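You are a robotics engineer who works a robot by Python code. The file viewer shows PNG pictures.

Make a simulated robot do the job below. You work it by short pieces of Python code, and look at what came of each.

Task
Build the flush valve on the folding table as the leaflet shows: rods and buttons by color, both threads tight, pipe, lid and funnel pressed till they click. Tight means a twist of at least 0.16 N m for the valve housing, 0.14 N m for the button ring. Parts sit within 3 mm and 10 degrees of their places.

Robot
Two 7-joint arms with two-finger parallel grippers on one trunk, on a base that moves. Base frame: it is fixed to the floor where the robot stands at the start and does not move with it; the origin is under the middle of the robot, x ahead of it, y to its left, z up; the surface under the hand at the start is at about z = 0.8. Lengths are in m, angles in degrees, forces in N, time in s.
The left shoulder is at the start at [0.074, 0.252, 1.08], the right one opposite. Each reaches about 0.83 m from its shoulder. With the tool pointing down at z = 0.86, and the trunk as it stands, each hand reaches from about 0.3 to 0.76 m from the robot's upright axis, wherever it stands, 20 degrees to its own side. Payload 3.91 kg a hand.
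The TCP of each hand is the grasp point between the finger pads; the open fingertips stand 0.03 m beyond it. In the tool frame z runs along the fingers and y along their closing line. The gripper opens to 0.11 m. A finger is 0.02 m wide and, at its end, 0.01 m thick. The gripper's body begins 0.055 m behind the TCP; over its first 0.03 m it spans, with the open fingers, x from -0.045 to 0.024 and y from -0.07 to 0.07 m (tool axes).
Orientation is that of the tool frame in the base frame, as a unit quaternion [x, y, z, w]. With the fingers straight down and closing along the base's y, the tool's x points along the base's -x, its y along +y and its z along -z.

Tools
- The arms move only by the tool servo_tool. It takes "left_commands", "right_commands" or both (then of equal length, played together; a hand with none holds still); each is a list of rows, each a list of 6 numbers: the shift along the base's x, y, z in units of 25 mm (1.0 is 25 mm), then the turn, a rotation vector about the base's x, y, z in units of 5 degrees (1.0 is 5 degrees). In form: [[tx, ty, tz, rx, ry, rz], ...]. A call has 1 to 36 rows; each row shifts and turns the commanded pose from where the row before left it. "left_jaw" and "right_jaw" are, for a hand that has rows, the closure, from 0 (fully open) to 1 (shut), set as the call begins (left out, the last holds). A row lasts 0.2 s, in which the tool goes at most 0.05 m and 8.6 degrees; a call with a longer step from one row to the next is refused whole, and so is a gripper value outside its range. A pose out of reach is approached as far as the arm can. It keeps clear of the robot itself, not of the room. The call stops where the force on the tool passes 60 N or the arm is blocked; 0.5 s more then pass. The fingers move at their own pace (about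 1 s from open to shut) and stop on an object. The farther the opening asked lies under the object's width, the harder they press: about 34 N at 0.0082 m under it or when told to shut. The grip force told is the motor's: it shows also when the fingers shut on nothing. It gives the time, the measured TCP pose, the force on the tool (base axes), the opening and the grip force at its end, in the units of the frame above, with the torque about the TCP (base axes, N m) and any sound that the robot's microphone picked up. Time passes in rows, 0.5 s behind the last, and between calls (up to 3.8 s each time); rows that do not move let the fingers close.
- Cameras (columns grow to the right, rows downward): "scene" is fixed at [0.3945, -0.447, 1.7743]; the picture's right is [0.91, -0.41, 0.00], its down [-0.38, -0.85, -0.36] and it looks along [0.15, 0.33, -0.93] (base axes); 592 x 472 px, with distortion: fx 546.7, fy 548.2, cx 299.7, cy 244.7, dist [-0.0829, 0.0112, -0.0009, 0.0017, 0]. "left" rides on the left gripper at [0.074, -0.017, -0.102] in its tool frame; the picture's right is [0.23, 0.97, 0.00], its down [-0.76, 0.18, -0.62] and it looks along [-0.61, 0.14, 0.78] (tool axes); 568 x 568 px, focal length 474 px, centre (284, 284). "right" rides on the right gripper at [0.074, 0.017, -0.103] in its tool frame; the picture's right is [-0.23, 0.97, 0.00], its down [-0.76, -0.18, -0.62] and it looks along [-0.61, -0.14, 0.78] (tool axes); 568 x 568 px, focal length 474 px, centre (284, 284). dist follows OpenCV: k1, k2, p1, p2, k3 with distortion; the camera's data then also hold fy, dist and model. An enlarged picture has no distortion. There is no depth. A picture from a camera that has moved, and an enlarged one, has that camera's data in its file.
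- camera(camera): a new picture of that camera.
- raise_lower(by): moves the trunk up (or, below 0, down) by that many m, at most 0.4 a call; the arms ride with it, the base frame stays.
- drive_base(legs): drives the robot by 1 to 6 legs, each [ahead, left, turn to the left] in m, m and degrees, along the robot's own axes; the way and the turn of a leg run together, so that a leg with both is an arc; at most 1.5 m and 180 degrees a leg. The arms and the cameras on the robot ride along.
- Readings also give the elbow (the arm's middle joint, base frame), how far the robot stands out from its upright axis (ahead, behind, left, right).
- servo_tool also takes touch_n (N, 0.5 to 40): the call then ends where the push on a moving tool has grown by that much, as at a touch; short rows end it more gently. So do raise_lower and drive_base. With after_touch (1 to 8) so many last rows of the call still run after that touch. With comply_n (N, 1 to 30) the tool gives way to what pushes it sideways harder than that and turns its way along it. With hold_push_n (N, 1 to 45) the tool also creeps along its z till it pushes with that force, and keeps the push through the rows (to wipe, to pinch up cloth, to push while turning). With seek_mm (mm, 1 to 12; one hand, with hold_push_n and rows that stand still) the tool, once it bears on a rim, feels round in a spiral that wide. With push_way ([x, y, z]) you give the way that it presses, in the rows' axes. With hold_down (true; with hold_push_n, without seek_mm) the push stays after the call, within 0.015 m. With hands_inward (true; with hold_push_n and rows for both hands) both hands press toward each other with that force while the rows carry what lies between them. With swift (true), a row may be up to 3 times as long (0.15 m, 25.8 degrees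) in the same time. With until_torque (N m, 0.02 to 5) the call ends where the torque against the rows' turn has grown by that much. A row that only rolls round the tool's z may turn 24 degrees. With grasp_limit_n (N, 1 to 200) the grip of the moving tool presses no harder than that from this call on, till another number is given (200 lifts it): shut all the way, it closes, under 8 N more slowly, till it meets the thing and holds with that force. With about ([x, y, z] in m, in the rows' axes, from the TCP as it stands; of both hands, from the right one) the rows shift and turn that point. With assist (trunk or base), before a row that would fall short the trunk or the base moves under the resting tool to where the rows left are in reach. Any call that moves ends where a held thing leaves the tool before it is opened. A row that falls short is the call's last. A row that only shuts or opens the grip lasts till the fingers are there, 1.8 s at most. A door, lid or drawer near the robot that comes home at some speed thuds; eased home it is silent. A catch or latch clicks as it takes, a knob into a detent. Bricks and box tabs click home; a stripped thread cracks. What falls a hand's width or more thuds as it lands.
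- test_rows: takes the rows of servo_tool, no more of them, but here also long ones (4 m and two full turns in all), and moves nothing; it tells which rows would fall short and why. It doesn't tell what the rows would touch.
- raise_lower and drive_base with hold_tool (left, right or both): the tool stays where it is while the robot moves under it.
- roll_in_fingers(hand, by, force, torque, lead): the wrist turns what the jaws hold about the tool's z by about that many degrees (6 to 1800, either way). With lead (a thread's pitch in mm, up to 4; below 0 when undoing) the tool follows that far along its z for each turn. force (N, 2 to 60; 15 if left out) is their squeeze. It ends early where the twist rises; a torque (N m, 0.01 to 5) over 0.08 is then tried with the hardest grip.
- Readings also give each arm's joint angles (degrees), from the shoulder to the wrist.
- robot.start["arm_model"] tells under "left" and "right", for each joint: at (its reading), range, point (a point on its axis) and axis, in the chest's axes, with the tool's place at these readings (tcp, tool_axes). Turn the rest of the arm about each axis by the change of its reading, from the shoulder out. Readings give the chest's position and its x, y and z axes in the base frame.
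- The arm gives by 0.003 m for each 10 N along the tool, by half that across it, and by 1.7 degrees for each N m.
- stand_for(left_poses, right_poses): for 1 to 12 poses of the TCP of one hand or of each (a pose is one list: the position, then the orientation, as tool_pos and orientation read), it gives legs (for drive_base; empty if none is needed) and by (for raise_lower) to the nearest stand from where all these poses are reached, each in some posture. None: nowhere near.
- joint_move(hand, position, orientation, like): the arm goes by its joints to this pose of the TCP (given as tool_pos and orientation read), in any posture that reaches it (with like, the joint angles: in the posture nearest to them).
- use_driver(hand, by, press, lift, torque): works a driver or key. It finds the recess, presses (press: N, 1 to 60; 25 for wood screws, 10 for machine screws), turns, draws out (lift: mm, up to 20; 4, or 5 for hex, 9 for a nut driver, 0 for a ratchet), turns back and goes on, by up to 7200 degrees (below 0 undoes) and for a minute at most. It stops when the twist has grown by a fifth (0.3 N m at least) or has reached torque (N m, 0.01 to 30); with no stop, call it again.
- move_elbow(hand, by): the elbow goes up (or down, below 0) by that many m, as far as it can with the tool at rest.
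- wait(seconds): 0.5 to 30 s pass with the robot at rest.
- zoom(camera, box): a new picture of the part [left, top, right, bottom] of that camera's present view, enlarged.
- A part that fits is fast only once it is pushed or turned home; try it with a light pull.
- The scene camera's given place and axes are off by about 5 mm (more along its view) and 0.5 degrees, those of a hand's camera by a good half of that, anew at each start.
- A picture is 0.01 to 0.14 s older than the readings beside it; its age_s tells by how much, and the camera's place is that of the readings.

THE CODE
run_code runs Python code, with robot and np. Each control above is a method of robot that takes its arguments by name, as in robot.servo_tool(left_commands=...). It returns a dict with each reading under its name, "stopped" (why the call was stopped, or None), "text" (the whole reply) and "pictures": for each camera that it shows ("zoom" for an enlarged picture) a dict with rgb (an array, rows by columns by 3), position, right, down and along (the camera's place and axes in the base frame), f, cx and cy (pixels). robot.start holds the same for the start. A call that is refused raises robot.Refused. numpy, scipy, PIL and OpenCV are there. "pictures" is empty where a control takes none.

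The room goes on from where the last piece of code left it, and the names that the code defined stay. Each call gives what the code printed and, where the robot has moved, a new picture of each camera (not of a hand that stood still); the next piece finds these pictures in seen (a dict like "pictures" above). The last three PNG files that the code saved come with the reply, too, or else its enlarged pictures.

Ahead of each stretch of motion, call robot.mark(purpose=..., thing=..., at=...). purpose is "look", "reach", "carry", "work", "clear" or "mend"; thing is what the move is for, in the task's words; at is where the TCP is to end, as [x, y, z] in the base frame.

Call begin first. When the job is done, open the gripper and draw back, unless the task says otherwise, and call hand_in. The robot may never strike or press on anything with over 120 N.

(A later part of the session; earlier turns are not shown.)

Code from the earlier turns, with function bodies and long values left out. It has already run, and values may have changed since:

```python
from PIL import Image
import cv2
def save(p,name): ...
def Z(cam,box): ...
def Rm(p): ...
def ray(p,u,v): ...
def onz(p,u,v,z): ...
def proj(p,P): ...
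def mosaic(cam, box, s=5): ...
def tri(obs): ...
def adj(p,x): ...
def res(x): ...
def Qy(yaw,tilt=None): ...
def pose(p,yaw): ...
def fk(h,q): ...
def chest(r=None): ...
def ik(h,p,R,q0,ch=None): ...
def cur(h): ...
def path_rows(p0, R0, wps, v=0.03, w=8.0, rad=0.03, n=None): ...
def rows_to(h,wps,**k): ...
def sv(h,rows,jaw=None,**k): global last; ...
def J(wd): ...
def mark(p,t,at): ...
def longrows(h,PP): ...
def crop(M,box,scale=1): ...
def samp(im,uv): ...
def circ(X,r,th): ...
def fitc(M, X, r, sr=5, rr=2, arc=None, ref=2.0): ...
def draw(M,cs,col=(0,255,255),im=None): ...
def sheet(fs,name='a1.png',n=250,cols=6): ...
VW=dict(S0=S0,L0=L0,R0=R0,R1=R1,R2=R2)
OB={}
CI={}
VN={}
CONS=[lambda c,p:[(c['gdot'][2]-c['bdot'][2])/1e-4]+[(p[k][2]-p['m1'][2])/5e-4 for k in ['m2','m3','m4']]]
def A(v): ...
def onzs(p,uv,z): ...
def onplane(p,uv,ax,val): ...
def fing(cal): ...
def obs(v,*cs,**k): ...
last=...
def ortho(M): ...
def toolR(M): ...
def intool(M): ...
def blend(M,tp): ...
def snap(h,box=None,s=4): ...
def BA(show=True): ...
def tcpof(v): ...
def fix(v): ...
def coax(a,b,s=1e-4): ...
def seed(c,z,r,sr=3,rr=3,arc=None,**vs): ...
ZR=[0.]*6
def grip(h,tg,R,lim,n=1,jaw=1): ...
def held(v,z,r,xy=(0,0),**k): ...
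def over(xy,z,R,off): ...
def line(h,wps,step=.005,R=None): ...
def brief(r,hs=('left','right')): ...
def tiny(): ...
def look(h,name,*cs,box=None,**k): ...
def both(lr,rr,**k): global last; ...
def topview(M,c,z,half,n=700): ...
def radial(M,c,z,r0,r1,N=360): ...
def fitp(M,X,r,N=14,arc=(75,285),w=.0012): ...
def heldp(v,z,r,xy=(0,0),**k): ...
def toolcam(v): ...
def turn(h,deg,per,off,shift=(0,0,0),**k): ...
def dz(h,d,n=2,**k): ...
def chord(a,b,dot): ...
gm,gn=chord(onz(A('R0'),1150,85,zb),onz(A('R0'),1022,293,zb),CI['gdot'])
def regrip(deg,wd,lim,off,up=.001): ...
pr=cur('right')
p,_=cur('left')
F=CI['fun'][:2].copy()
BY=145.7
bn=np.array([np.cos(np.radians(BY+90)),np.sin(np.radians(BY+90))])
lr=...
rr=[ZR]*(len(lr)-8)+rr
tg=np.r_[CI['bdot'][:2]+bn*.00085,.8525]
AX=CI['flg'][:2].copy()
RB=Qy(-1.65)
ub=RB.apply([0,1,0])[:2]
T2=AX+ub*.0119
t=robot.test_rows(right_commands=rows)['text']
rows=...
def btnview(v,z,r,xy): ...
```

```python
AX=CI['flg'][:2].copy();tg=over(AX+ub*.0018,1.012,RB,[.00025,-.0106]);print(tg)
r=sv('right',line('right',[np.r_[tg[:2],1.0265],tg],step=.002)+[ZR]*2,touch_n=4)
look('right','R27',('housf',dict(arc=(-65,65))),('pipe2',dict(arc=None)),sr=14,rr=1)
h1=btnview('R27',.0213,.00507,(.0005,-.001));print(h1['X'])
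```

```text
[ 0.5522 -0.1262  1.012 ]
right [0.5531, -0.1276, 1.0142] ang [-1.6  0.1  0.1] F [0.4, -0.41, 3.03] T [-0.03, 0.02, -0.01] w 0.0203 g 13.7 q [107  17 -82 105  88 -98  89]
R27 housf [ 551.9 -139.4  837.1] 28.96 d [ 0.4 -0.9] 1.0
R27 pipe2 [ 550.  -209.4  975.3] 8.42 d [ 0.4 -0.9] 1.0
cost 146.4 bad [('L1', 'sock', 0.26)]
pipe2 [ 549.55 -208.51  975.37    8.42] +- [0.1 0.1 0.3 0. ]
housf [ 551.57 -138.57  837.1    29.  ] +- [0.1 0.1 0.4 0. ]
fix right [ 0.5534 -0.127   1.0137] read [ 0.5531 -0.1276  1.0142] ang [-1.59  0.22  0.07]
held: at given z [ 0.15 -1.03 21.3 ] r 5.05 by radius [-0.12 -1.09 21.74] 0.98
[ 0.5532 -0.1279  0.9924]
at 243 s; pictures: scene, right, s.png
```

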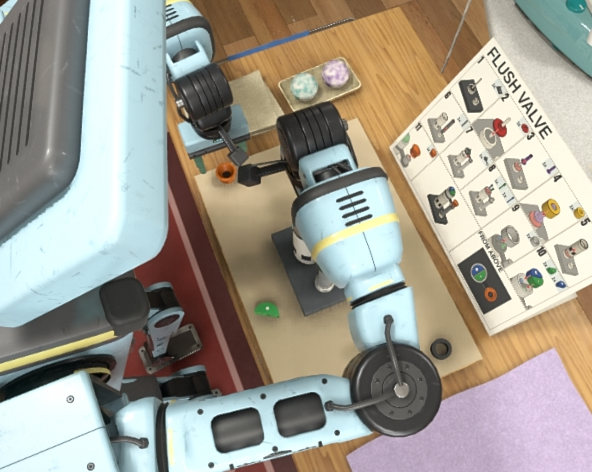

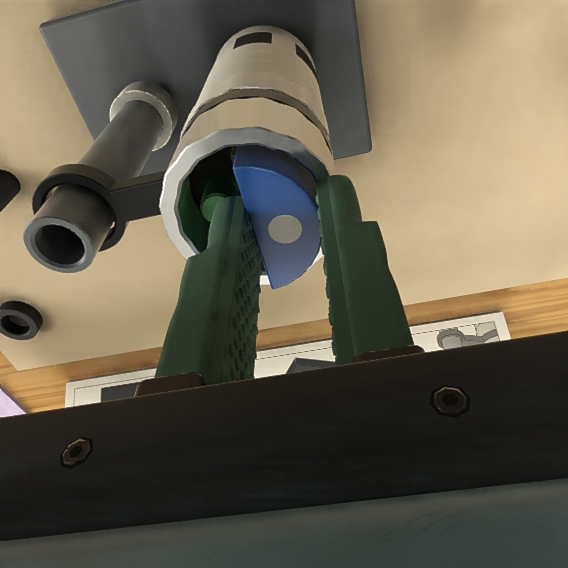

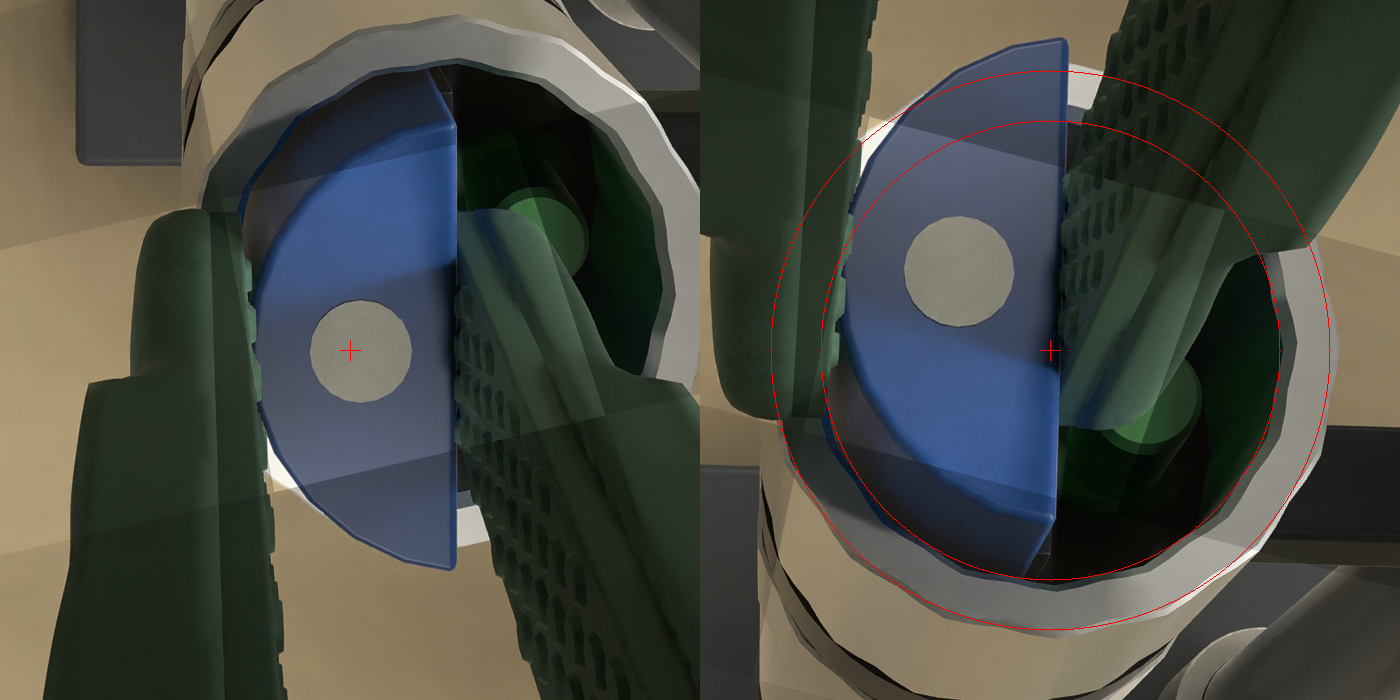

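```python
p,R=cur('right');mark('clear','blue button',[p[0],p[1],1.04])
sv('right',[[0,0,.0015/.025,0,0,0],ZR],jaw=J(.036));last['right_tool_pos']=p+[0,0,.0005]
GY=146.1;G=CI['gdot'][:2]+gn*.0006;mark('reach','green button',np.r_[G,.8565])
rows=rows_to('right',[([p[0],p[1],1.04],None),([p[0]-.01,p[1]-.005,1.05],Qy(5)),(np.r_[G,1.03],Qy(110)),(np.r_[G,.94],Qy(GY)),(np.r_[G,.872],None)],rad=.04)
t=robot.test_rows(right_commands=rows)['text'];print(t,len(rows))
if 'every row' in t:
    sv('right',rows);look('right','R28','gdot',sr=24,rr=2)
    b=topview(A('R28'),CI['gdot'],CI['gdot'][2]-.0003,.035,700);cv2.drawMarker(b,(350,350),(255,0,0));Image.fromarray(b).save('s.png')
```

```text
right [0.5548, -0.1269, 1.0147] ang [-1.6  0.   0.1] F [0.5, 0.1, -0.2] T [0.0, -0.03, 0.0] w 0.0362 g 0.0 q [107  17 -82 105  88 -98  89]
every row is in reach 24
right [0.4399, -0.2083, 0.8701] ang [145.8   0.2   0.2] F [0.0, 0.2, -0.1] T [0.04, -0.03, 0.01] w 0.0362 g 0.0 q [ 90  33 -94 130  66 -89 -48]
R28 gdot [ 437.8 -208.5  831.3] 2.9 d [-0.8 -0.4] 0.97
cost 148.6 bad [('L1', 'sock', 0.26)]
gdot [ 438.53 -208.16  831.29    2.93] +- [0.1 0.1 0.3 0. ]
fix right [ 0.44   -0.2083  0.8705] read [ 0.4399 -0.2083  0.8701] ang [145.78   0.15   0.29]
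at 248 s; pictures: scene, right, s.png
```

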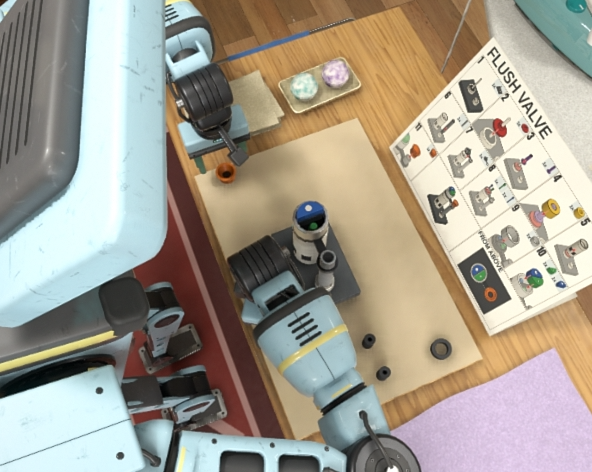

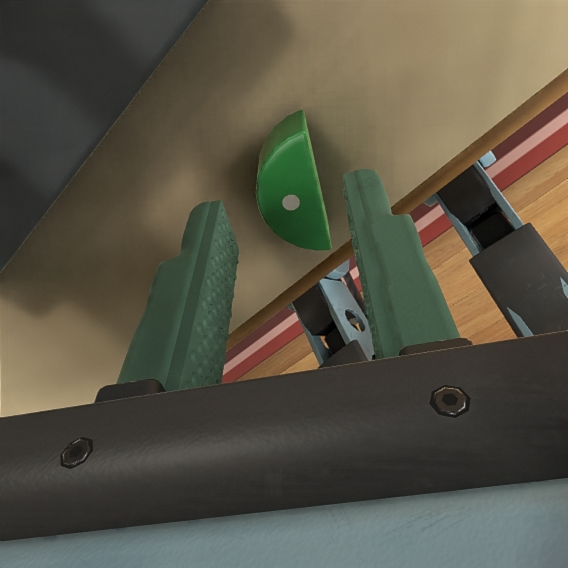

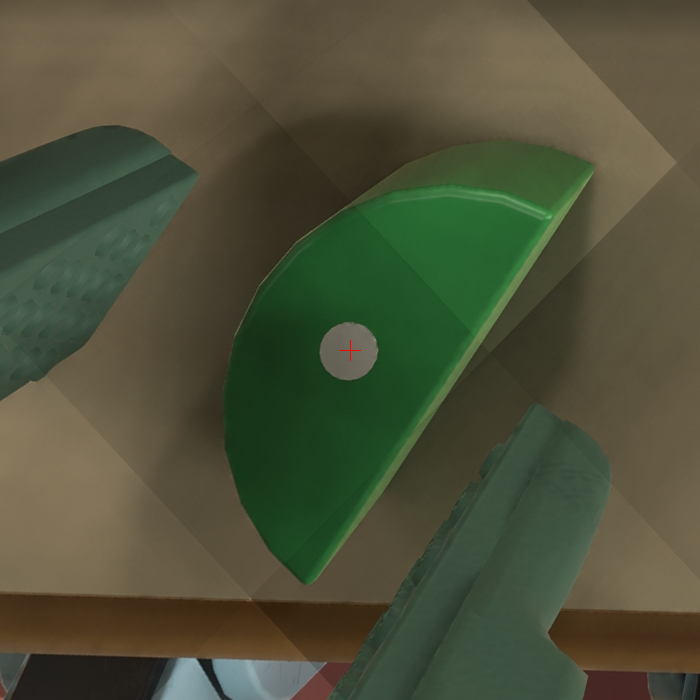

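```python
tg=np.r_[CI['gdot'][:2]+gn*.0007,.8558];GY=146.3
sv('right',rows_to('right',[(tg,Qy(GY))],n=3))
look('right','R29','gdot',sr=24,rr=2);p,_=cur('right');print(p-tg)
rows0=rows_to('right',[(np.r_[p[:2],tg[2]],None)],n=1) if abs(p[2]-tg[2])>.0007 else []
sv('right',rows0+[ZR]*3,jaw=1,grasp_limit_n=15)
if last['right_grasp_force']<7: sv('right',[ZR]*2,jaw=1)
last['right_tool_pos']=(np.array(last['right_tool_pos'])+np.r_[p[:2],tg[2]])/2
T3=AX-ub*.0122
rows=rows_to('right',[(tg+[0,0,.012],None),(tg+[0,0,.195],Qy(55)),(np.r_[T3,1.055],RB),(np.r_[T3,1.043],None)],rad=.04)
t=robot.test_rows(right_commands=rows)['text'];print(t,len(rows))
if .017<last['right_gripper_width']<.022 and last['right_grasp_force']>7 and 'every row' in t:
    mark('carry','green button',np.r_[T3,1.024]);sv('right',rows)
    look('right','R30',('housf',dict(arc=(-65,65))),('pipe2',dict(arc=None)),sr=14,rr=1)
    h1=btnview('R30',.0245,.00292,(0,.001))
```

```text
right [0.4377, -0.2078, 0.8553] ang [146.3  -0.1  -0.2] F [-0.4, -0.1, -0.1] T [0.01, 0.0, 0.03] w 0.0362 g 0.1 q [ 89  33 -96 130  63 -88 -48]
R29 gdot [ 437.5 -208.   831.3] 2.87 d [-1.   0.1] 0.83
cost 150.9 bad [('L1', 'sock', 0.26)]
gdot [ 438.48 -208.17  831.3     2.92] +- [0.1 0.1 0.3 0. ]
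fix right [ 0.4381 -0.2076  0.8554] read [ 0.4377 -0.2078  0.8553] ang [146.2   -0.12  -0.14]
[-0.0008 -0.     -0.0004]
right [0.4376, -0.2078, 0.8554] ang [146.3  -0.1  -0.2] F [0.11, -0.15, 0.22] T [0.01, 0.0, 0.0] w 0.0199 g 12.6 q [ 89  33 -96 130  63 -89 -48]
every row is in reach 22
right [0.5518, -0.1493, 1.0441] ang [-1.3  0.   0. ] F [-0.5, -0.4, 0.8] T [0.02, -0.01, 0.01] w 0.0199 g 12.5 q [112  21 -82 108  93 -98  88]
R30 housf [ 552.5 -138.8  837.1] 28.99 d [ 1.  -0.2] 1.0
R30 pipe2 [ 550.3 -208.8  975.4] 8.42 d [ 0.8 -0.3] 1.0
cost 152.7 bad [('L1', 'sock', 0.26)]
pipe2 [ 549.5  -208.56  975.43    8.42] +- [0.1 0.1 0.3 0. ]
housf [ 551.55 -138.61  837.14   29.  ] +- [0.1 0.1 0.4 0. ]
fix right [ 0.5517 -0.1495  1.0436] read [ 0.5518 -0.1493  1.0441] ang [-1.27  0.03 -0.02]
held: at given z [ 0.4   0.44 24.5 ] r 2.84 by radius [-1.6   0.02 27.89] 1.0
at 256 s; pictures: scene, right, s.png
```

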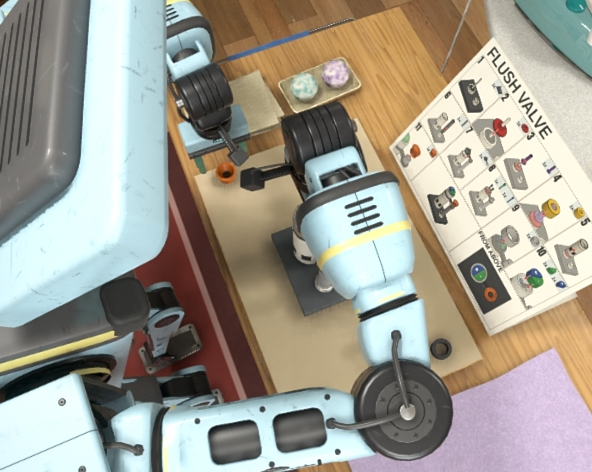

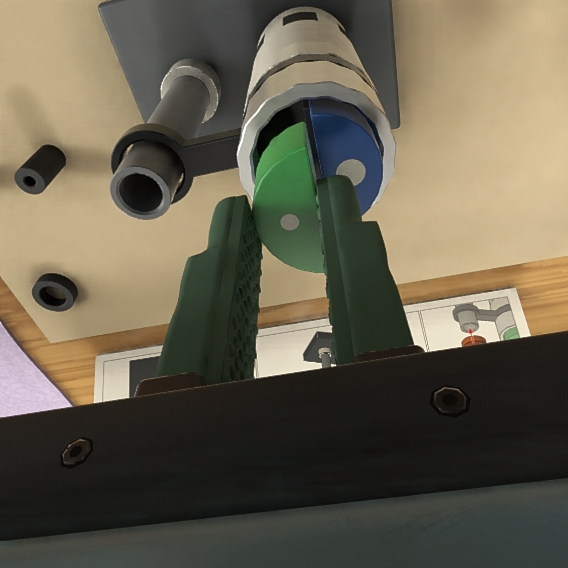

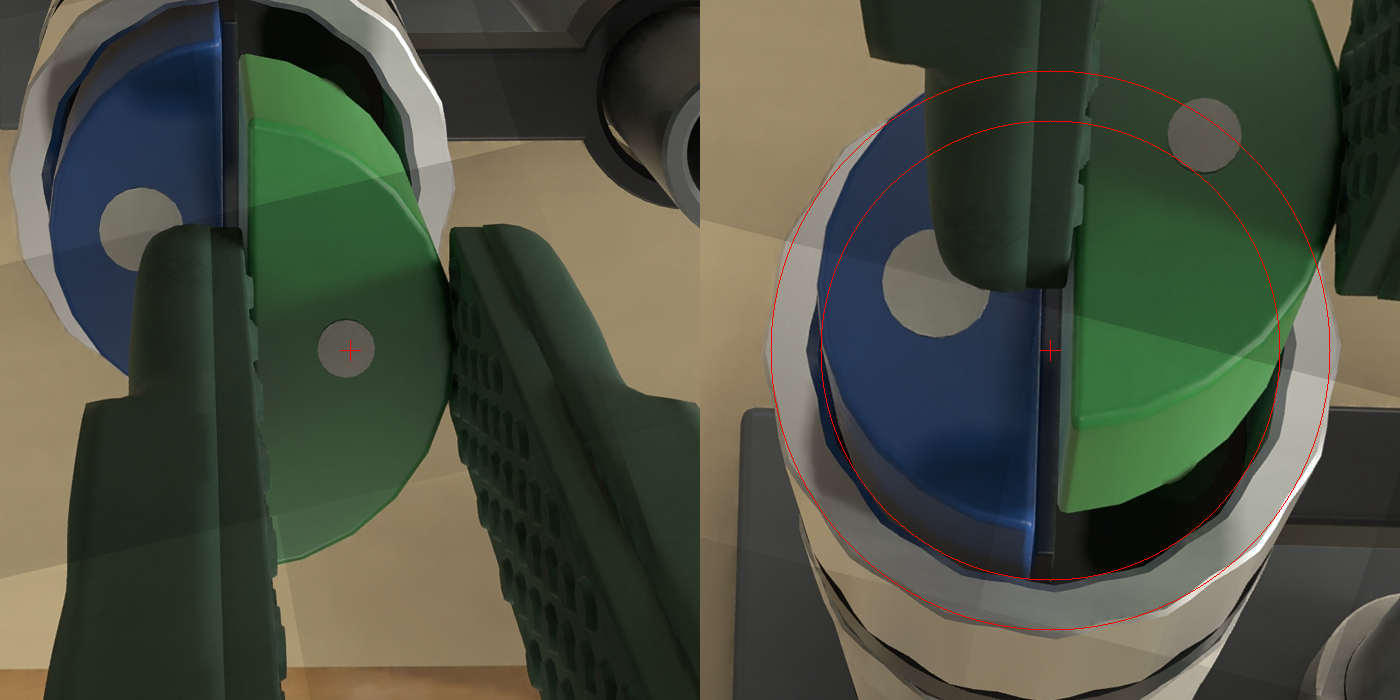

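```python
AX=CI['flg'][:2].copy();tg=over(AX-ub*.0019,1.029,RB,[.001,.0102]);print(tg)
r=sv('right',line('right',[np.r_[tg[:2],1.039],tg],step=.003,R=RB),touch_n=4)
look('right','R31',('housf',dict(arc=(-65,65))),('pipe2',dict(arc=None)),sr=14,rr=1)
p,R=cur('right');c=p+R.apply([.001,.0102,.0436]);e=(CI['flg'][:2]-ub*.0019)-c[:2];print('err',e,c)
h1=btnview('R31',.0245,.00292,(0,.001))
```

```text
[ 0.5522 -0.1508  1.029 ]
right [0.5519, -0.1498, 1.031] ang [-1.5  0.   0. ] F [0.2, 0.1, 0.5] T [-0.01, 0.06, 0.03] w 0.0199 g 13.0 q [111  21 -83 108  91 -97  88]
R31 housf [ 551.4 -138.7  837.1] 29.07 d [-0.2 -0.1] 1.0
R31 pipe2 [ 549.7 -209.   975.4] 8.46 d [ 0.2 -0.4] 1.0
cost 154.6 bad [('L1', 'sock', 0.26)]
pipe2 [ 549.5  -208.57  975.49    8.42] +- [0.1 0.1 0.3 0. ]
housf [ 551.54 -138.61  837.15   29.  ] +- [0.1 0.1 0.4 0. ]
fix right [ 0.5517 -0.1499  1.0292] read [ 0.5519 -0.1498  1.031 ] ang [-1.7   0.06  0.05]
err [ 0.0005 -0.0009] [ 0.551  -0.1397  0.9856]
held: at given z [ 0.41  0.44 24.5 ] r 2.84 by radius [-1.65  0.01 27.99] 1.0
at 257 s; pictures: scene, right, s.png
```

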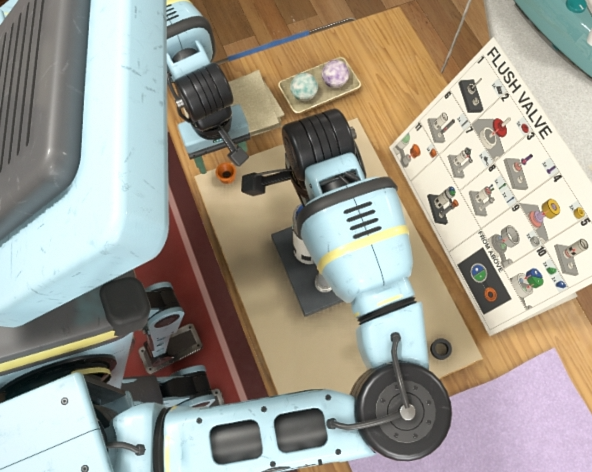

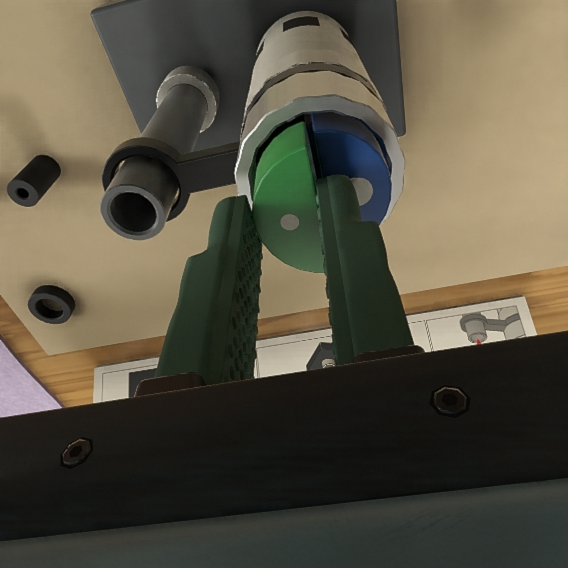

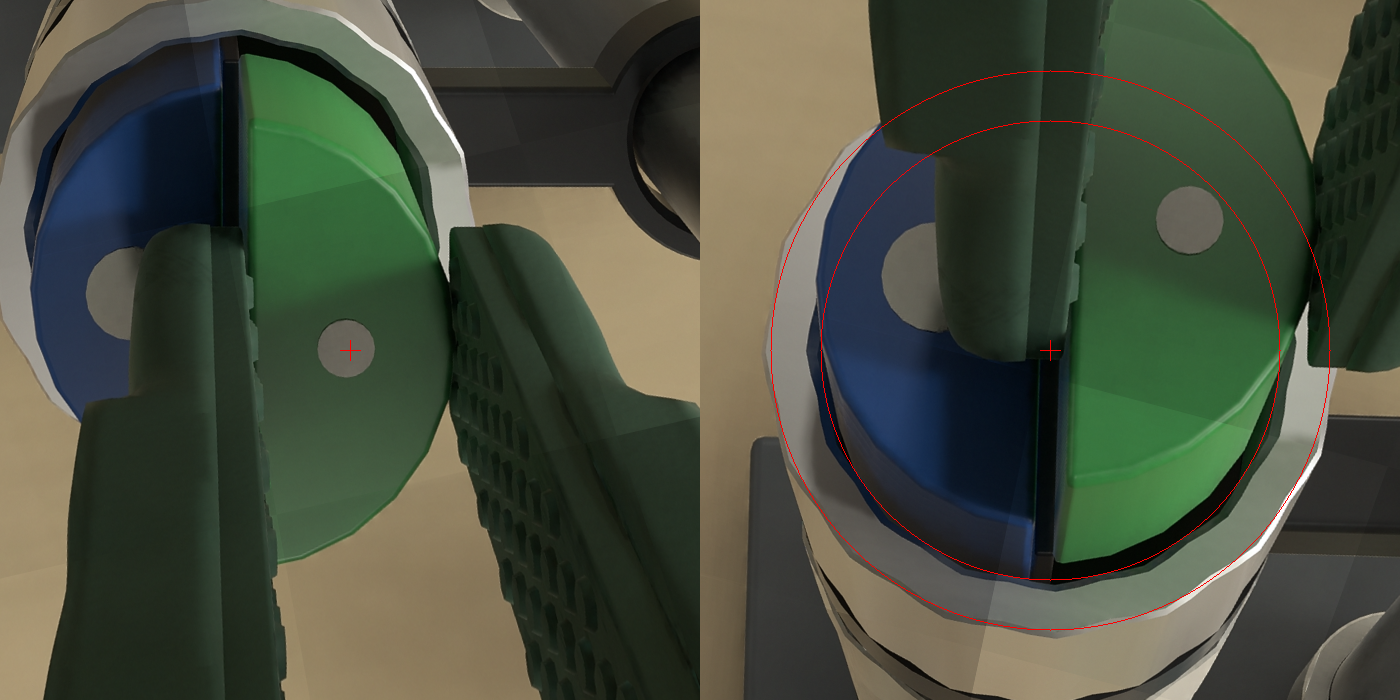

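```python
p,_=cur('right')
r=sv('right',line('right',[p+[.0003,-.0008,-.0015],p+[.0003,-.0008,-.0066]],step=.002)+[ZR]*2,touch_n=4)
look('right','R32',('housf',dict(arc=(-65,65))),('pipe2',dict(arc=None)),sr=14,rr=1)
p,R=cur('right');c=p+R.apply([.001,.0102,.0436]);e=(CI['flg'][:2]-ub*.0019)-c[:2];print('err',e,c)
if c[2]<.9805 and np.linalg.norm(e)<.0011:
    mark('clear','green button',p+[0,0,.03]);sv('right',[ZR],jaw=J(.034))
VW['R33']=snap('right');save(crop(VW['R33'],[750,250,1800,1200],.8),'s.png')
```

```text
right [0.5512, -0.1511, 1.0244] ang [-1.5  0.1 -0.1] F [-0.07, -0.84, 2.1] T [0.0, -0.02, 0.02] w 0.0199 g 12.4 q [110  21 -83 108  91 -96  88]
R32 housf [ 551.7 -139.   837.2] 29.01 d [ 0.2 -0.4] 1.0
R32 pipe2 [ 549.7 -209.1  975.5] 8.45 d [ 0.2 -0.5] 1.0
cost 155.1 bad [('L1', 'sock', 0.26)]
pipe2 [ 549.5  -208.58  975.51    8.42] +- [0.1 0.1 0.3 0. ]
housf [ 551.54 -138.62  837.17   29.  ] +- [0.1 0.1 0.4 0. ]
fix right [ 0.5514 -0.151   1.0239] read [ 0.5512 -0.1511  1.0244] ang [-1.73  0.08 -0.1 ]
err [0.0007 0.0002] [ 0.5508 -0.1408  0.9803]
right [0.5514, -0.1514, 1.0243] ang [-1.5  0.1 -0.1] F [-0.34, -1.23, 2.98] T [0.01, 0.0, 0.01] w 0.0339 g 0.1 q [110  22 -83 108  91 -96  88]
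at 259 s; pictures: scene, right, s.png
```

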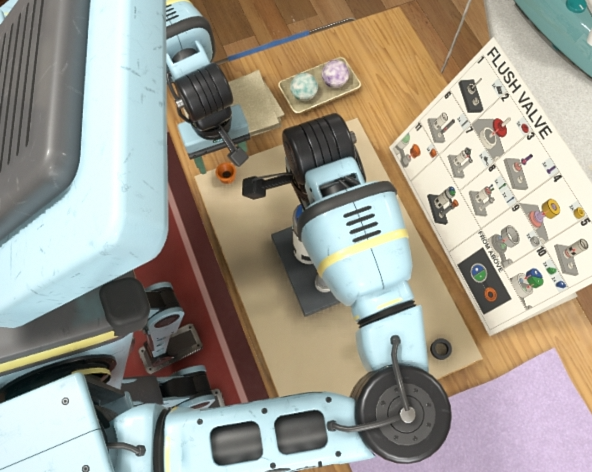

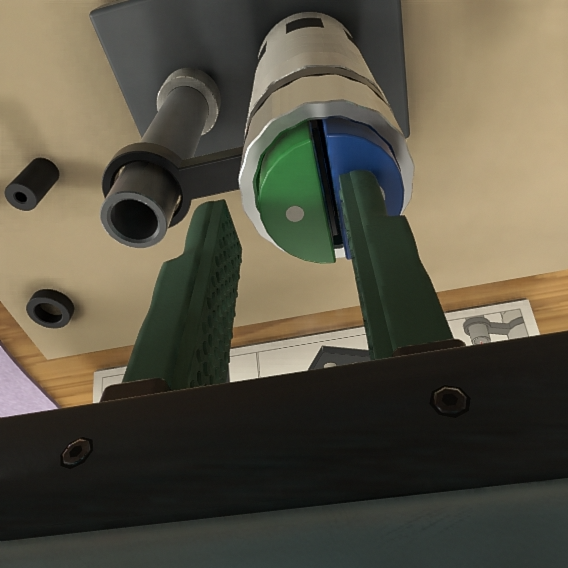

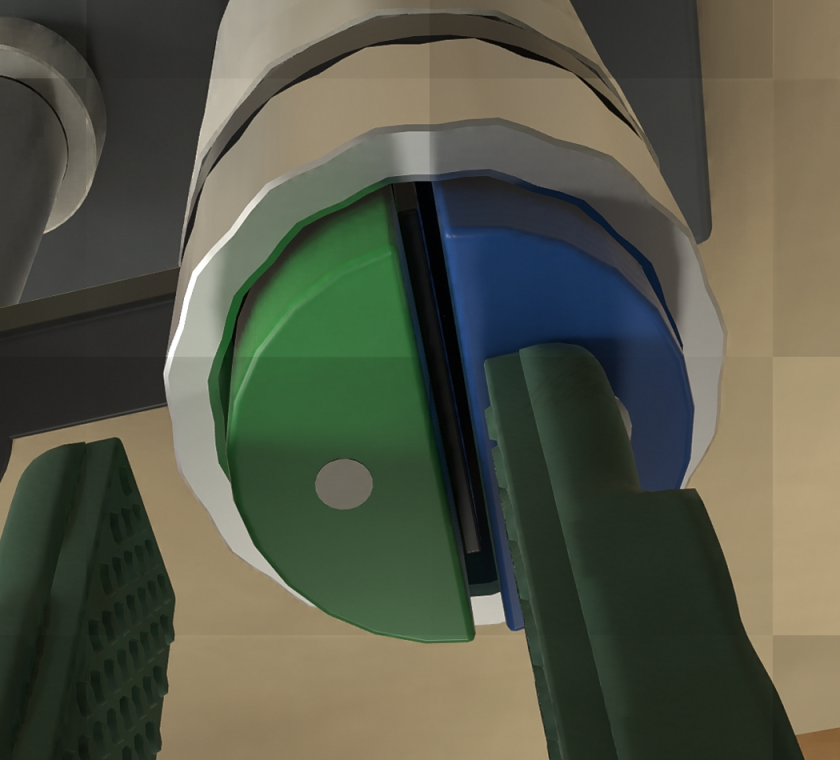

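```python
obs('R33','housf',sr=10,rr=1,arc=(-65,65));obs('R33','pipe2',sr=10,rr=1);BA(['fun']);fix('L21');fix('R33')
p,_=cur('right')
rr=rows_to('right',[(p+[0,0,.04],None),([.55,-.43,1.06],Qy(20))],rad=.025)
tg=np.r_[CI['fun'][:2],.849];lr=rows_to('left',[(tg+[0,0,.02],Qy(88)),(tg,None)],n=8);lr=[ZR]*(len(rr)-8)+lr;mark('reach','funnel',tg)
if both(lr,rr,left_jaw=J(.054)):
    look('left','L22',('fun',dict(arc=[(-60,60),(120,240)])),sr=24,rr=3);print(tg)
    VW['S3']=mosaic('scene',[262,185,360,300],6)
    g0=onz(A('R33'),750+344/.8,250+484/.8,.9925);f=fitc(A('S3'),g0,.0029,sr=8,rr=1);print(tri([(A('R33'),(750+344/.8,250+484/.8)),(A('S3'),proj(A('S3'),f['X'])[0])]))
    save(VW['S3'],'a1.png')
```

```text
R33 housf [ 552.1 -138.9  837.2] 29.01 d [ 0.6 -0.3] 1.0
R33 pipe2 [ 550.1 -209.   975.5] 8.44 d [ 0.6 -0.4] 1.0
cost 155.9 bad [('L1', 'sock', 0.26)]
fun [469.5   74.96 833.37  19.97] +- [0.2 0.2 0.4 0. ]
fix left [0.4684 0.0751 0.8987] read [0.4684 0.0765 0.8985] ang [87.24  0.11  0.04]
fix right [ 0.5513 -0.1517  1.0238] read [ 0.5514 -0.1514  1.0243] ang [-1.79  0.16 -0.07]
left [0.4708, 0.0733, 0.8484] ang [88.2  0.1  0.2] F [-1.0, -0.9, 0.3] T [0.0, 0.02, -0.01] w 0.0532 g 0.1 q [  89   48  -94  129 -115   84   -9]
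right [0.5505, -0.4291, 1.0587] ang [20.1  0.1  0. ] F [-0.2, -0.2, -0.2] T [0.01, 0.01, -0.01] w 0.0341 g 0.0 q [ 110   66  -76  119   96 -101   33]
L22 fun [469.4  74.3 833.4] 19.92 d [-0.1 -0.7] 0.99
cost 156.6 bad [('L1', 'sock', 0.26)]
fun [469.49  74.93 833.34  19.97] +- [0.2 0.2 0.4 0. ]
fix left [0.4712 0.0741 0.8485] read [0.4708 0.0733 0.8484] ang [88.17  0.11  0.19]
[0.4695 0.075  0.849 ]
(array([ 0.5516, -0.1496,  0.9936]), [np.float64(0.02), np.float64(0.02)])
at 262 s; pictures: scene, right, left, s.png, a1.png
```

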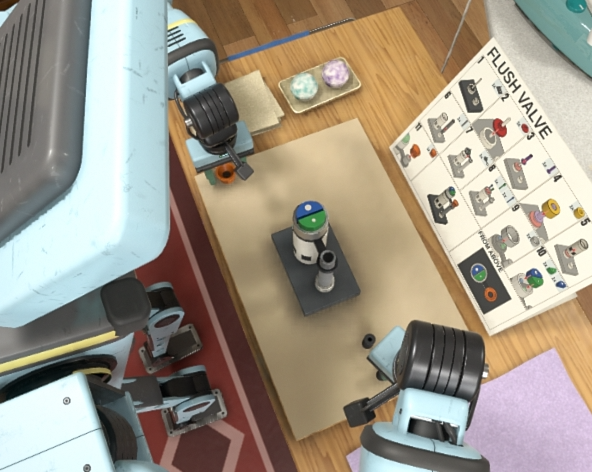

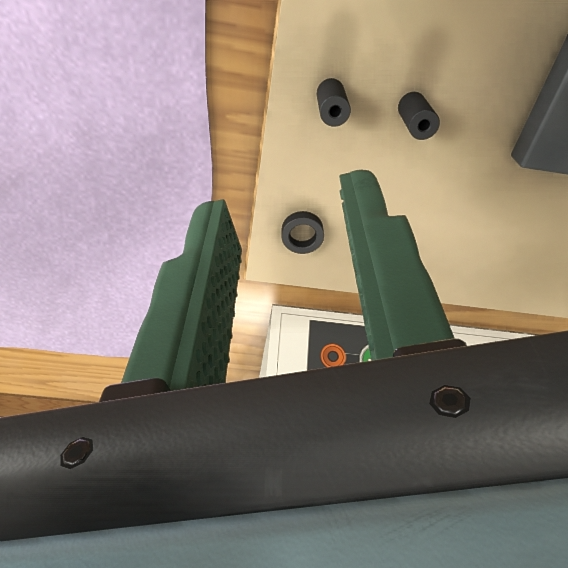

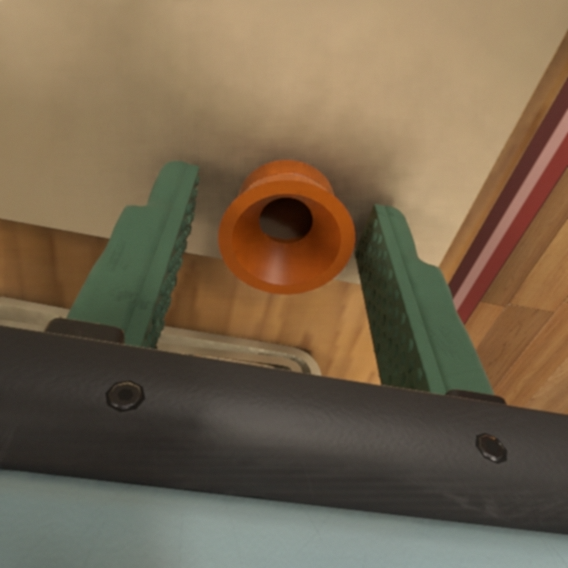

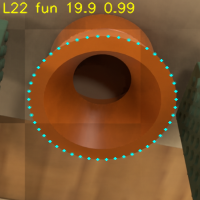

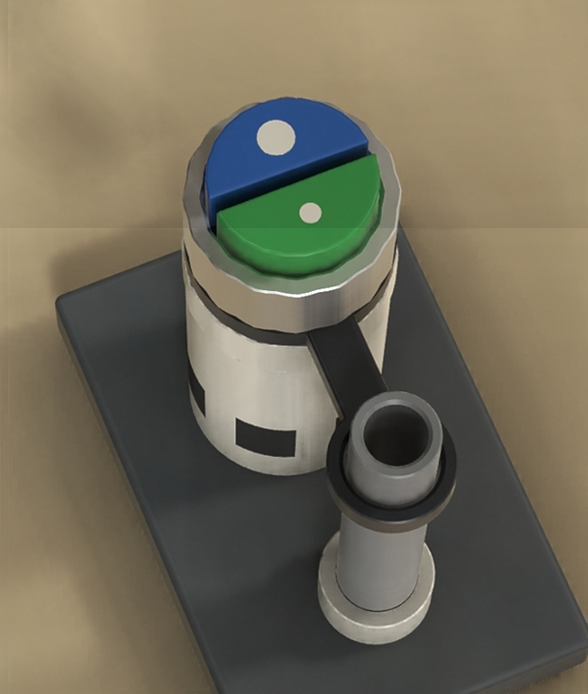

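```python
tg=np.r_[CI['fun'][:2],.8485]
sv('left',rows_to('left',[(tg,Qy(88))],n=1)+[ZR]*3,jaw=1,grasp_limit_n=200)
last['left_tool_pos']=(np.array(last['left_tool_pos'])+tg)/2
PP=CI['pipe2'][:2].copy()
rows=rows_to('left',[(tg+[0,0,.08],None),([.49,-.04,1.05],None),(np.r_[PP,1.052],Qy(88)),(np.r_[PP,1.024],None)],rad=.04)
t=robot.test_rows(left_commands=rows)['text'];print(t,len(rows))
if .028<last['left_gripper_width']<.042 and last['left_grasp_force']>10 and 'every row' in t:
    mark('carry','funnel',np.r_[PP,1.004]);sv('left',rows)
    look('left','L23',('sock',dict(arc=(-70,70))),sr=12,rr=0)
    h1=held('L23',.0152,.01997,sr=24,rr=4,arc=[(-55,55),(140,200)]);h2=held('L23',.0365,.0155,sr=16,rr=10,arc=(-55,55))
    sheet(dict(a=h1,b=h2),'a2.png',n=250);save(crop(VW['L23'],[750,100,1550,1250],.8),'a1.png')
```

```text
left [0.4695, 0.0756, 0.8475] ang [87.9 -0.1 -0.2] F [-0.35, 0.01, 0.6] T [0.03, -0.01, 0.02] w 0.0373 g 33.7 q [  89   49  -94  130 -116   83   -9]
every row is in reach 17
left [0.5495, -0.2083, 1.0237] ang [87.9 -0.6  0.1] F [-0.5, -0.1, -0.2] T [-0.01, 0.02, 0.01] w 0.0373 g 33.9 q [110  -3 -84  86 -92  96  -3]
L23 sock [ 550.2 -206.8  853.7] 17.08 d [0.7 1.8] 0.64
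cost 160.9 bad [('L1', 'sock', 0.26)]
sock [ 549.52 -208.5   853.76   17.  ] +- [0.1 0.1 0.3 0. ]
fix left [ 0.5485 -0.2102  1.0237] read [ 0.5495 -0.2083  1.0237] ang [87.9  -0.39  0.13]
held: at given z [-0.06  0.19 15.2 ] r 19.89 by radius [-0.35  0.26 15.66] 0.76
held: at given z [-0.36  0.08 36.5 ] r 16.29 by radius [ 3.26 -0.73 29.86] 0.95
at 267 s; pictures: scene, left, s.png, a2.png, a1.png
```

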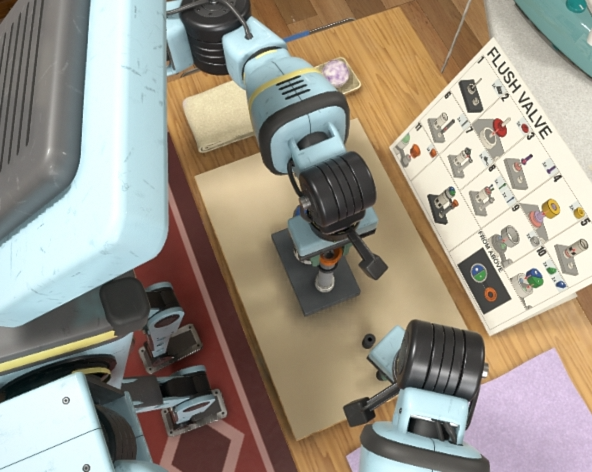

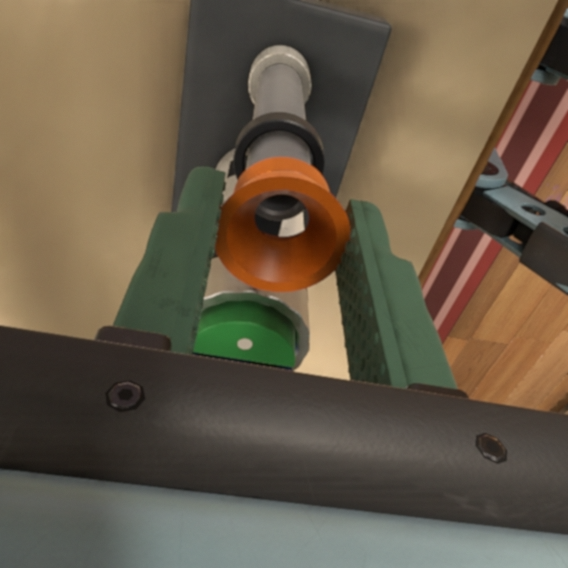

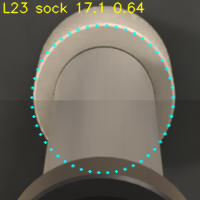

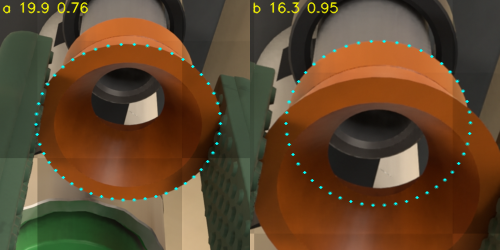

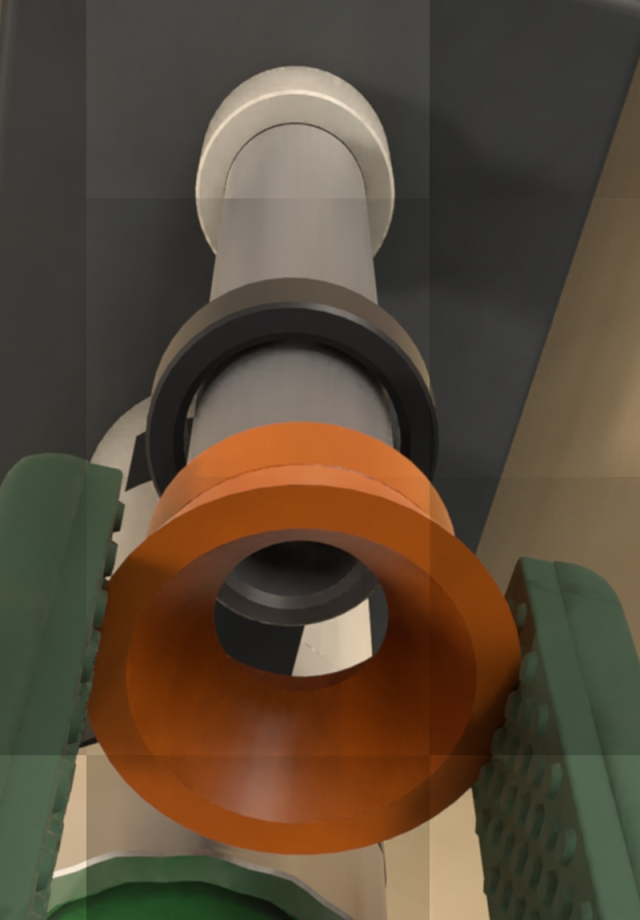

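```python
OB.pop(('L23','sock'));VN.pop('L23')
CI['gd2']=np.r_[.5516,-.1496,.9936,.0029];obs('R33','gd2',sr=4,rr=2);obs('S3','gd2',sr=2,rr=1);obs('L23','gd2',sr=24,rr=2)
CI['pipo']=np.r_[CI['pipe2'][:2],.9757,.012];coax('pipo','pipe2',5e-5);CONS.append(lambda c,p:[(c['pipo'][3]-.012)/8e-5])
obs('R33','pipo',sr=4,rr=3,arc=(100,260));obs('L20','pipo',sr=4,rr=3,arc=(150,260));obs('L23','pipo',sr=24,rr=0,arc=(140,215))
CI['sockb']=np.r_[CI['sock'][:2],CI['seatb'][2],.017];coax('sockb','sock',5e-5);CONS.append(lambda c,p:[(c['sockb'][3]-.017)/5e-5])
obs('R6','sockb',sr=4,rr=1,arc=(-70,70));obs('L23','sockb',sr=12,rr=0,arc=(-70,70))
BA(['gd2','pipo','sockb']);fix('L23');sheet({k:OB[k] for k in OB if k[0]=='L23'},'s.png',n=280)
```

```text
R33 gd2 [ 551.8 -149.6  993.6] 2.84 d [ 0.2 -0. ] 1.0
S3 gd2 [ 551.7 -149.5  993.6] 2.89 d [0.1 0.1] 1.0
L23 gd2 [ 552.  -148.1  993.6] 2.93 d [0.4 1.5] 0.98
R33 pipo [ 549.6 -208.6  975.7] 12.07 d [ 0. -0.] 0.87
L20 pipo [ 549.7 -208.6  975.7] 11.91 d [ 0.2 -0. ] 0.62
L23 pipo [ 549.9 -206.9  975.7] 11.81 d [0.4 1.6] 0.88
R6 sockb [ 549.6 -208.6  836.4] 17.04 d [ 0.1 -0.1] 0.94
L23 sockb [ 549.8 -207.4  836.4] 17.1 d [0.3 1.1] 1.0
cost 163.1 bad [('L1', 'sock', 0.26)]
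gd2 [ 551.68 -149.61  993.73    2.88] +- [0.1 0.1 0.3 0. ]
pipo [ 549.51 -208.5   975.91   12.02] +- [0.1 0.1 0.3 0.1]
sockb [ 549.51 -208.54  836.64   17.01] +- [0.1 0.1 0.4 0. ]
fix left [ 0.5487 -0.2098  1.0237] read [ 0.5495 -0.2083  1.0237] ang [87.88 -0.35  0.11]
at 267 s; pictures: s.png
```

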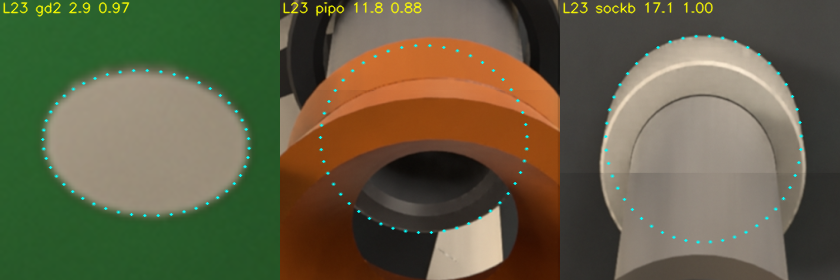

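```python
FO=[-.0003,.0001];tg=over(CI['pipo'][:2],.996,Qy(88),FO);print(tg)
r=sv('left',line('left',[np.r_[tg[:2],1.019],tg],step=.002,R=Qy(88))+[ZR]*2,touch_n=8)
look('left','L24','gd2',('sockb',dict(arc=(-70,70),rr=0,sr=12)),sr=24,rr=2)
h1=held('L24',.0152,.01997,sr=14,rr=4,arc=[(-55,55),(140,200)]);h2=held('L24',.0365,.0163,sr=14,rr=2,arc=(-55,55));print(h1['X'],h2['X'])
```

```text
[ 0.5496 -0.2088  0.996 ]
left [0.5495, -0.2086, 1.0038] ang [87.9  0.   0.2] F [0.2, -0.4, 0.4] T [-0.06, 0.12, 0.0] w 0.0373 g 34.5 q [109  -3 -85  86 -93  95  -3]
  stopped: stopped in row 15 (left hand): the force on the tool changed by as much as was asked; the commanded pose now lies on the row's line, as far along as the tool got ['heard: snap']
L24 gd2 [ 552.7 -147.9  993.7] 3.07 d [1.  1.7] 0.39
L24 sockb [ 550.5 -208.8  836.6] 17.06 d [ 1.  -0.3] 1.0
drop ('L24', 'gd2')
cost 164.6 bad [('L1', 'sock', 0.26)]
gd2 [ 551.7  -149.62  993.71    2.88] +- [0.1 0.1 0.3 0. ]
sockb [ 549.54 -208.55  836.62   17.01] +- [0.1 0.1 0.4 0. ]
fix left [ 0.5494 -0.2084  1.004 ] read [ 0.5495 -0.2086  1.0038] ang [87.92 -0.08  0.08]
held: at given z [-0.11  0.27 15.2 ] r 20.0 by radius [-0.    0.24 15.02] 0.83
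held: at given z [-0.11  0.08 36.5 ] r 16.13 by radius [-0.92  0.26 37.99] 0.95
[ 0.5491 -0.2083  0.9888] [ 0.5492 -0.2083  0.9675]
at 270 s; pictures: scene, left, s.png
```

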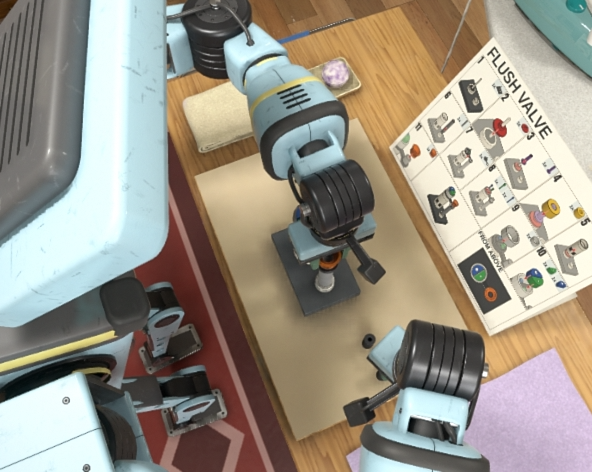

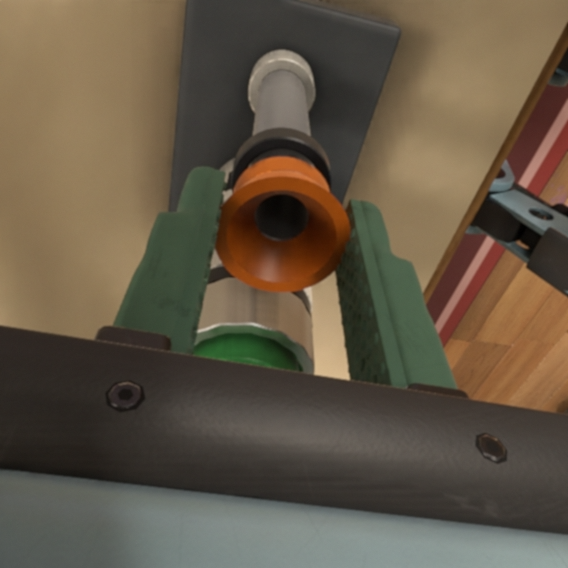

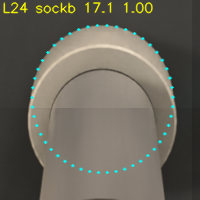

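```python
p,_=cur('left');mark('work','funnel',p)
r=dz('left',.002)
if r['left_mean force'][2]<-1.5:
    mark('clear','funnel',[.50,0.0,1.09])
    sv('left',[[0,0,-.0015/.025,0,0,0],ZR],jaw=J(.07))
    p,_=cur('left')
    sv('left',rows_to('left',[(p+[0,0,.075],None),([.50,0.0,1.09],Qy(20))],rad=.03))
VW['S4']=mosaic('scene',[190,115,490,440],4.5);save(crop(VW['S4'],[0,0,1375,1487],.7),'a1.png')
save(Z('scene',[258,190,375,320]),'a2.png')
```

```text
left [0.55, -0.2077, 1.0062] ang [88.4  0.2  0.1] F [-0.53, -0.58, -1.4] T [-0.08, 0.16, 0.02] w 0.0373 g 33.7 q [109  -3 -85  86 -93  95  -3]
  stopped: None ['heard: pop']
at 271 s; pictures: scene, a1.png, a2.png
```

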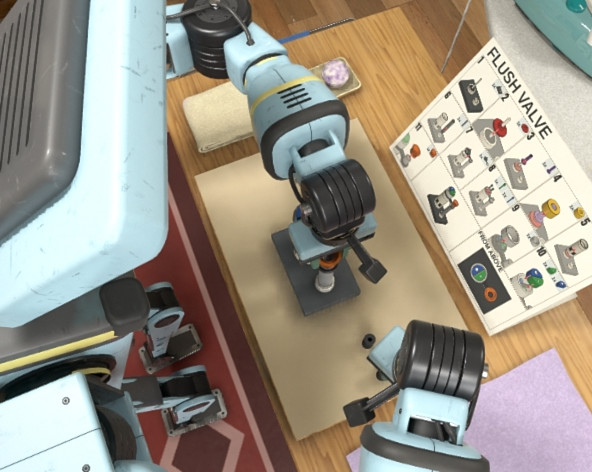

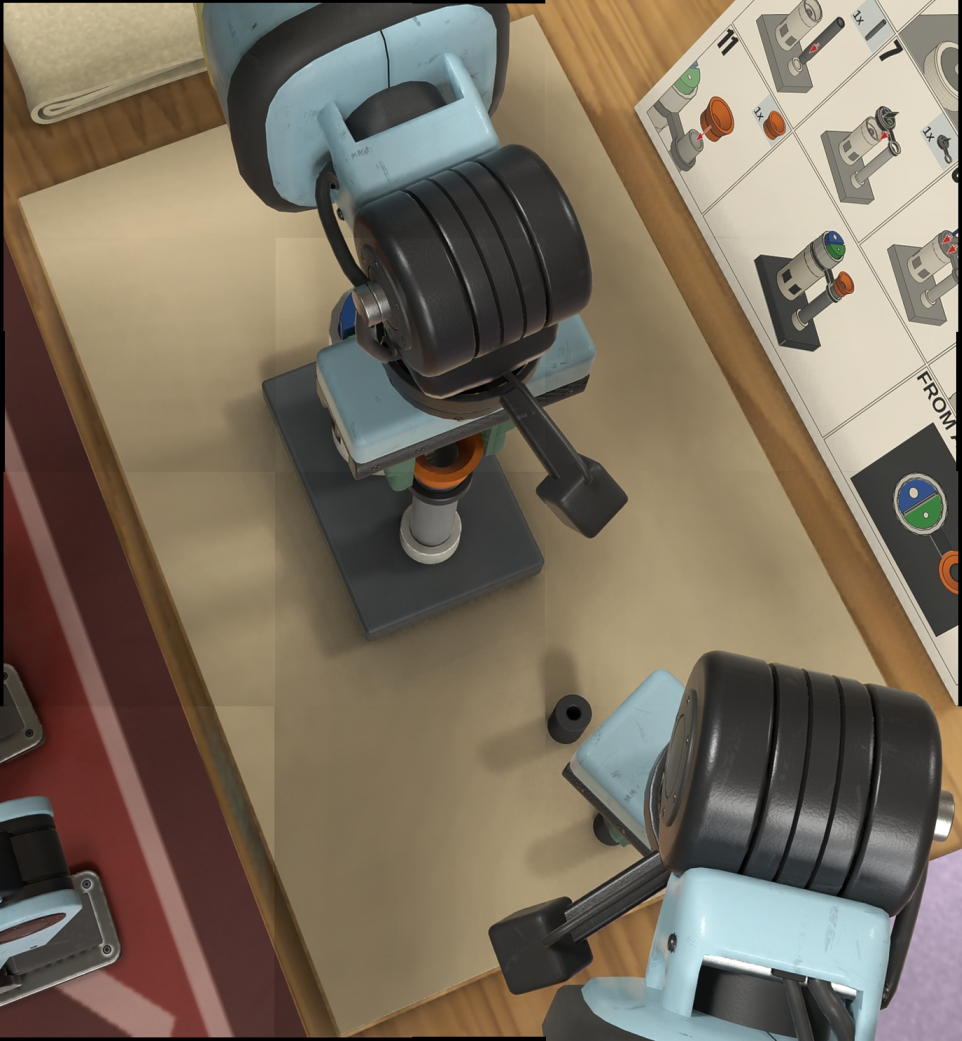

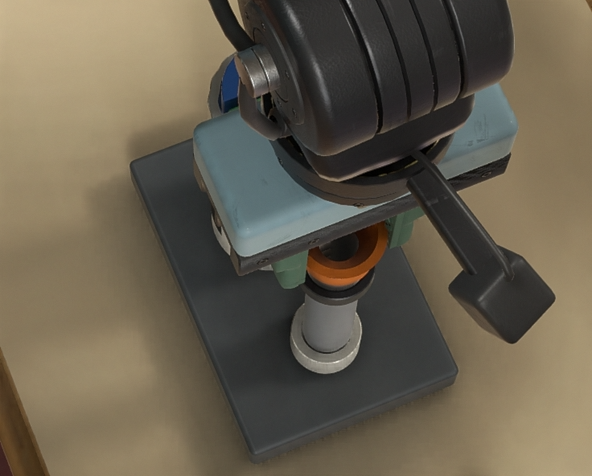

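```python
look('left','L25',('sockb',dict(arc=(-70,70),rr=0,sr=12)))
ims=[]
for v in ['L23','L24','L25']:
    f=fitc(A(v),np.r_[CI['sock'][:2],.8545],.012,sr=6,rr=0,arc=(-70,70));print(v,f['X'],f['r'],f['frac'],f['X'][1]-f['r'])
    ims.append(((crop(VW[v],[900,150,1360,1050])['rgb']/255.)**.65*255).astype(np.uint8))
h1=held('L25',.0152,.01997,sr=14,rr=4,arc=[(-55,55),(140,200)]);h2=held('L25',.0365,.0163,sr=14,rr=2,arc=(-55,55));print(h1['X'],h2['X'])
Image.fromarray(np.hstack(ims)).save('s.png')
```

```text
L25 sockb [ 549.8 -207.9  836.6] 17.08 d [0.2 0.6] 1.0
cost 165.0 bad [('L1', 'sock', 0.26)]
sockb [ 549.54 -208.53  836.66   17.02] +- [0.1 0.1 0.3 0. ]
fix left [ 0.5498 -0.2083  1.006 ] read [ 0.55   -0.2077  1.0062] ang [88.47  0.23  0.19]
L23 [ 0.5495 -0.2084  0.8545] 0.011936599269034884 1.0 -0.2203641057664396
L24 [ 0.5495 -0.2084  0.8545] 0.011964779849048486 1.0 -0.22031936927335705
L25 [ 0.5496 -0.2085  0.8545] 0.012167295124188357 0.8936170212765957 -0.2206523298428541
held: at given z [-0.1   0.27 15.2 ] r 19.99 by radius [-0.03  0.26 15.1 ] 0.79
held: at given z [-0.04  0.07 36.5 ] r 16.17 by radius [-0.63  0.2  37.59] 0.95
[ 0.5495 -0.2081  0.9908] [ 0.5496 -0.2081  0.9695]
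at 271 s; pictures: s.png
```

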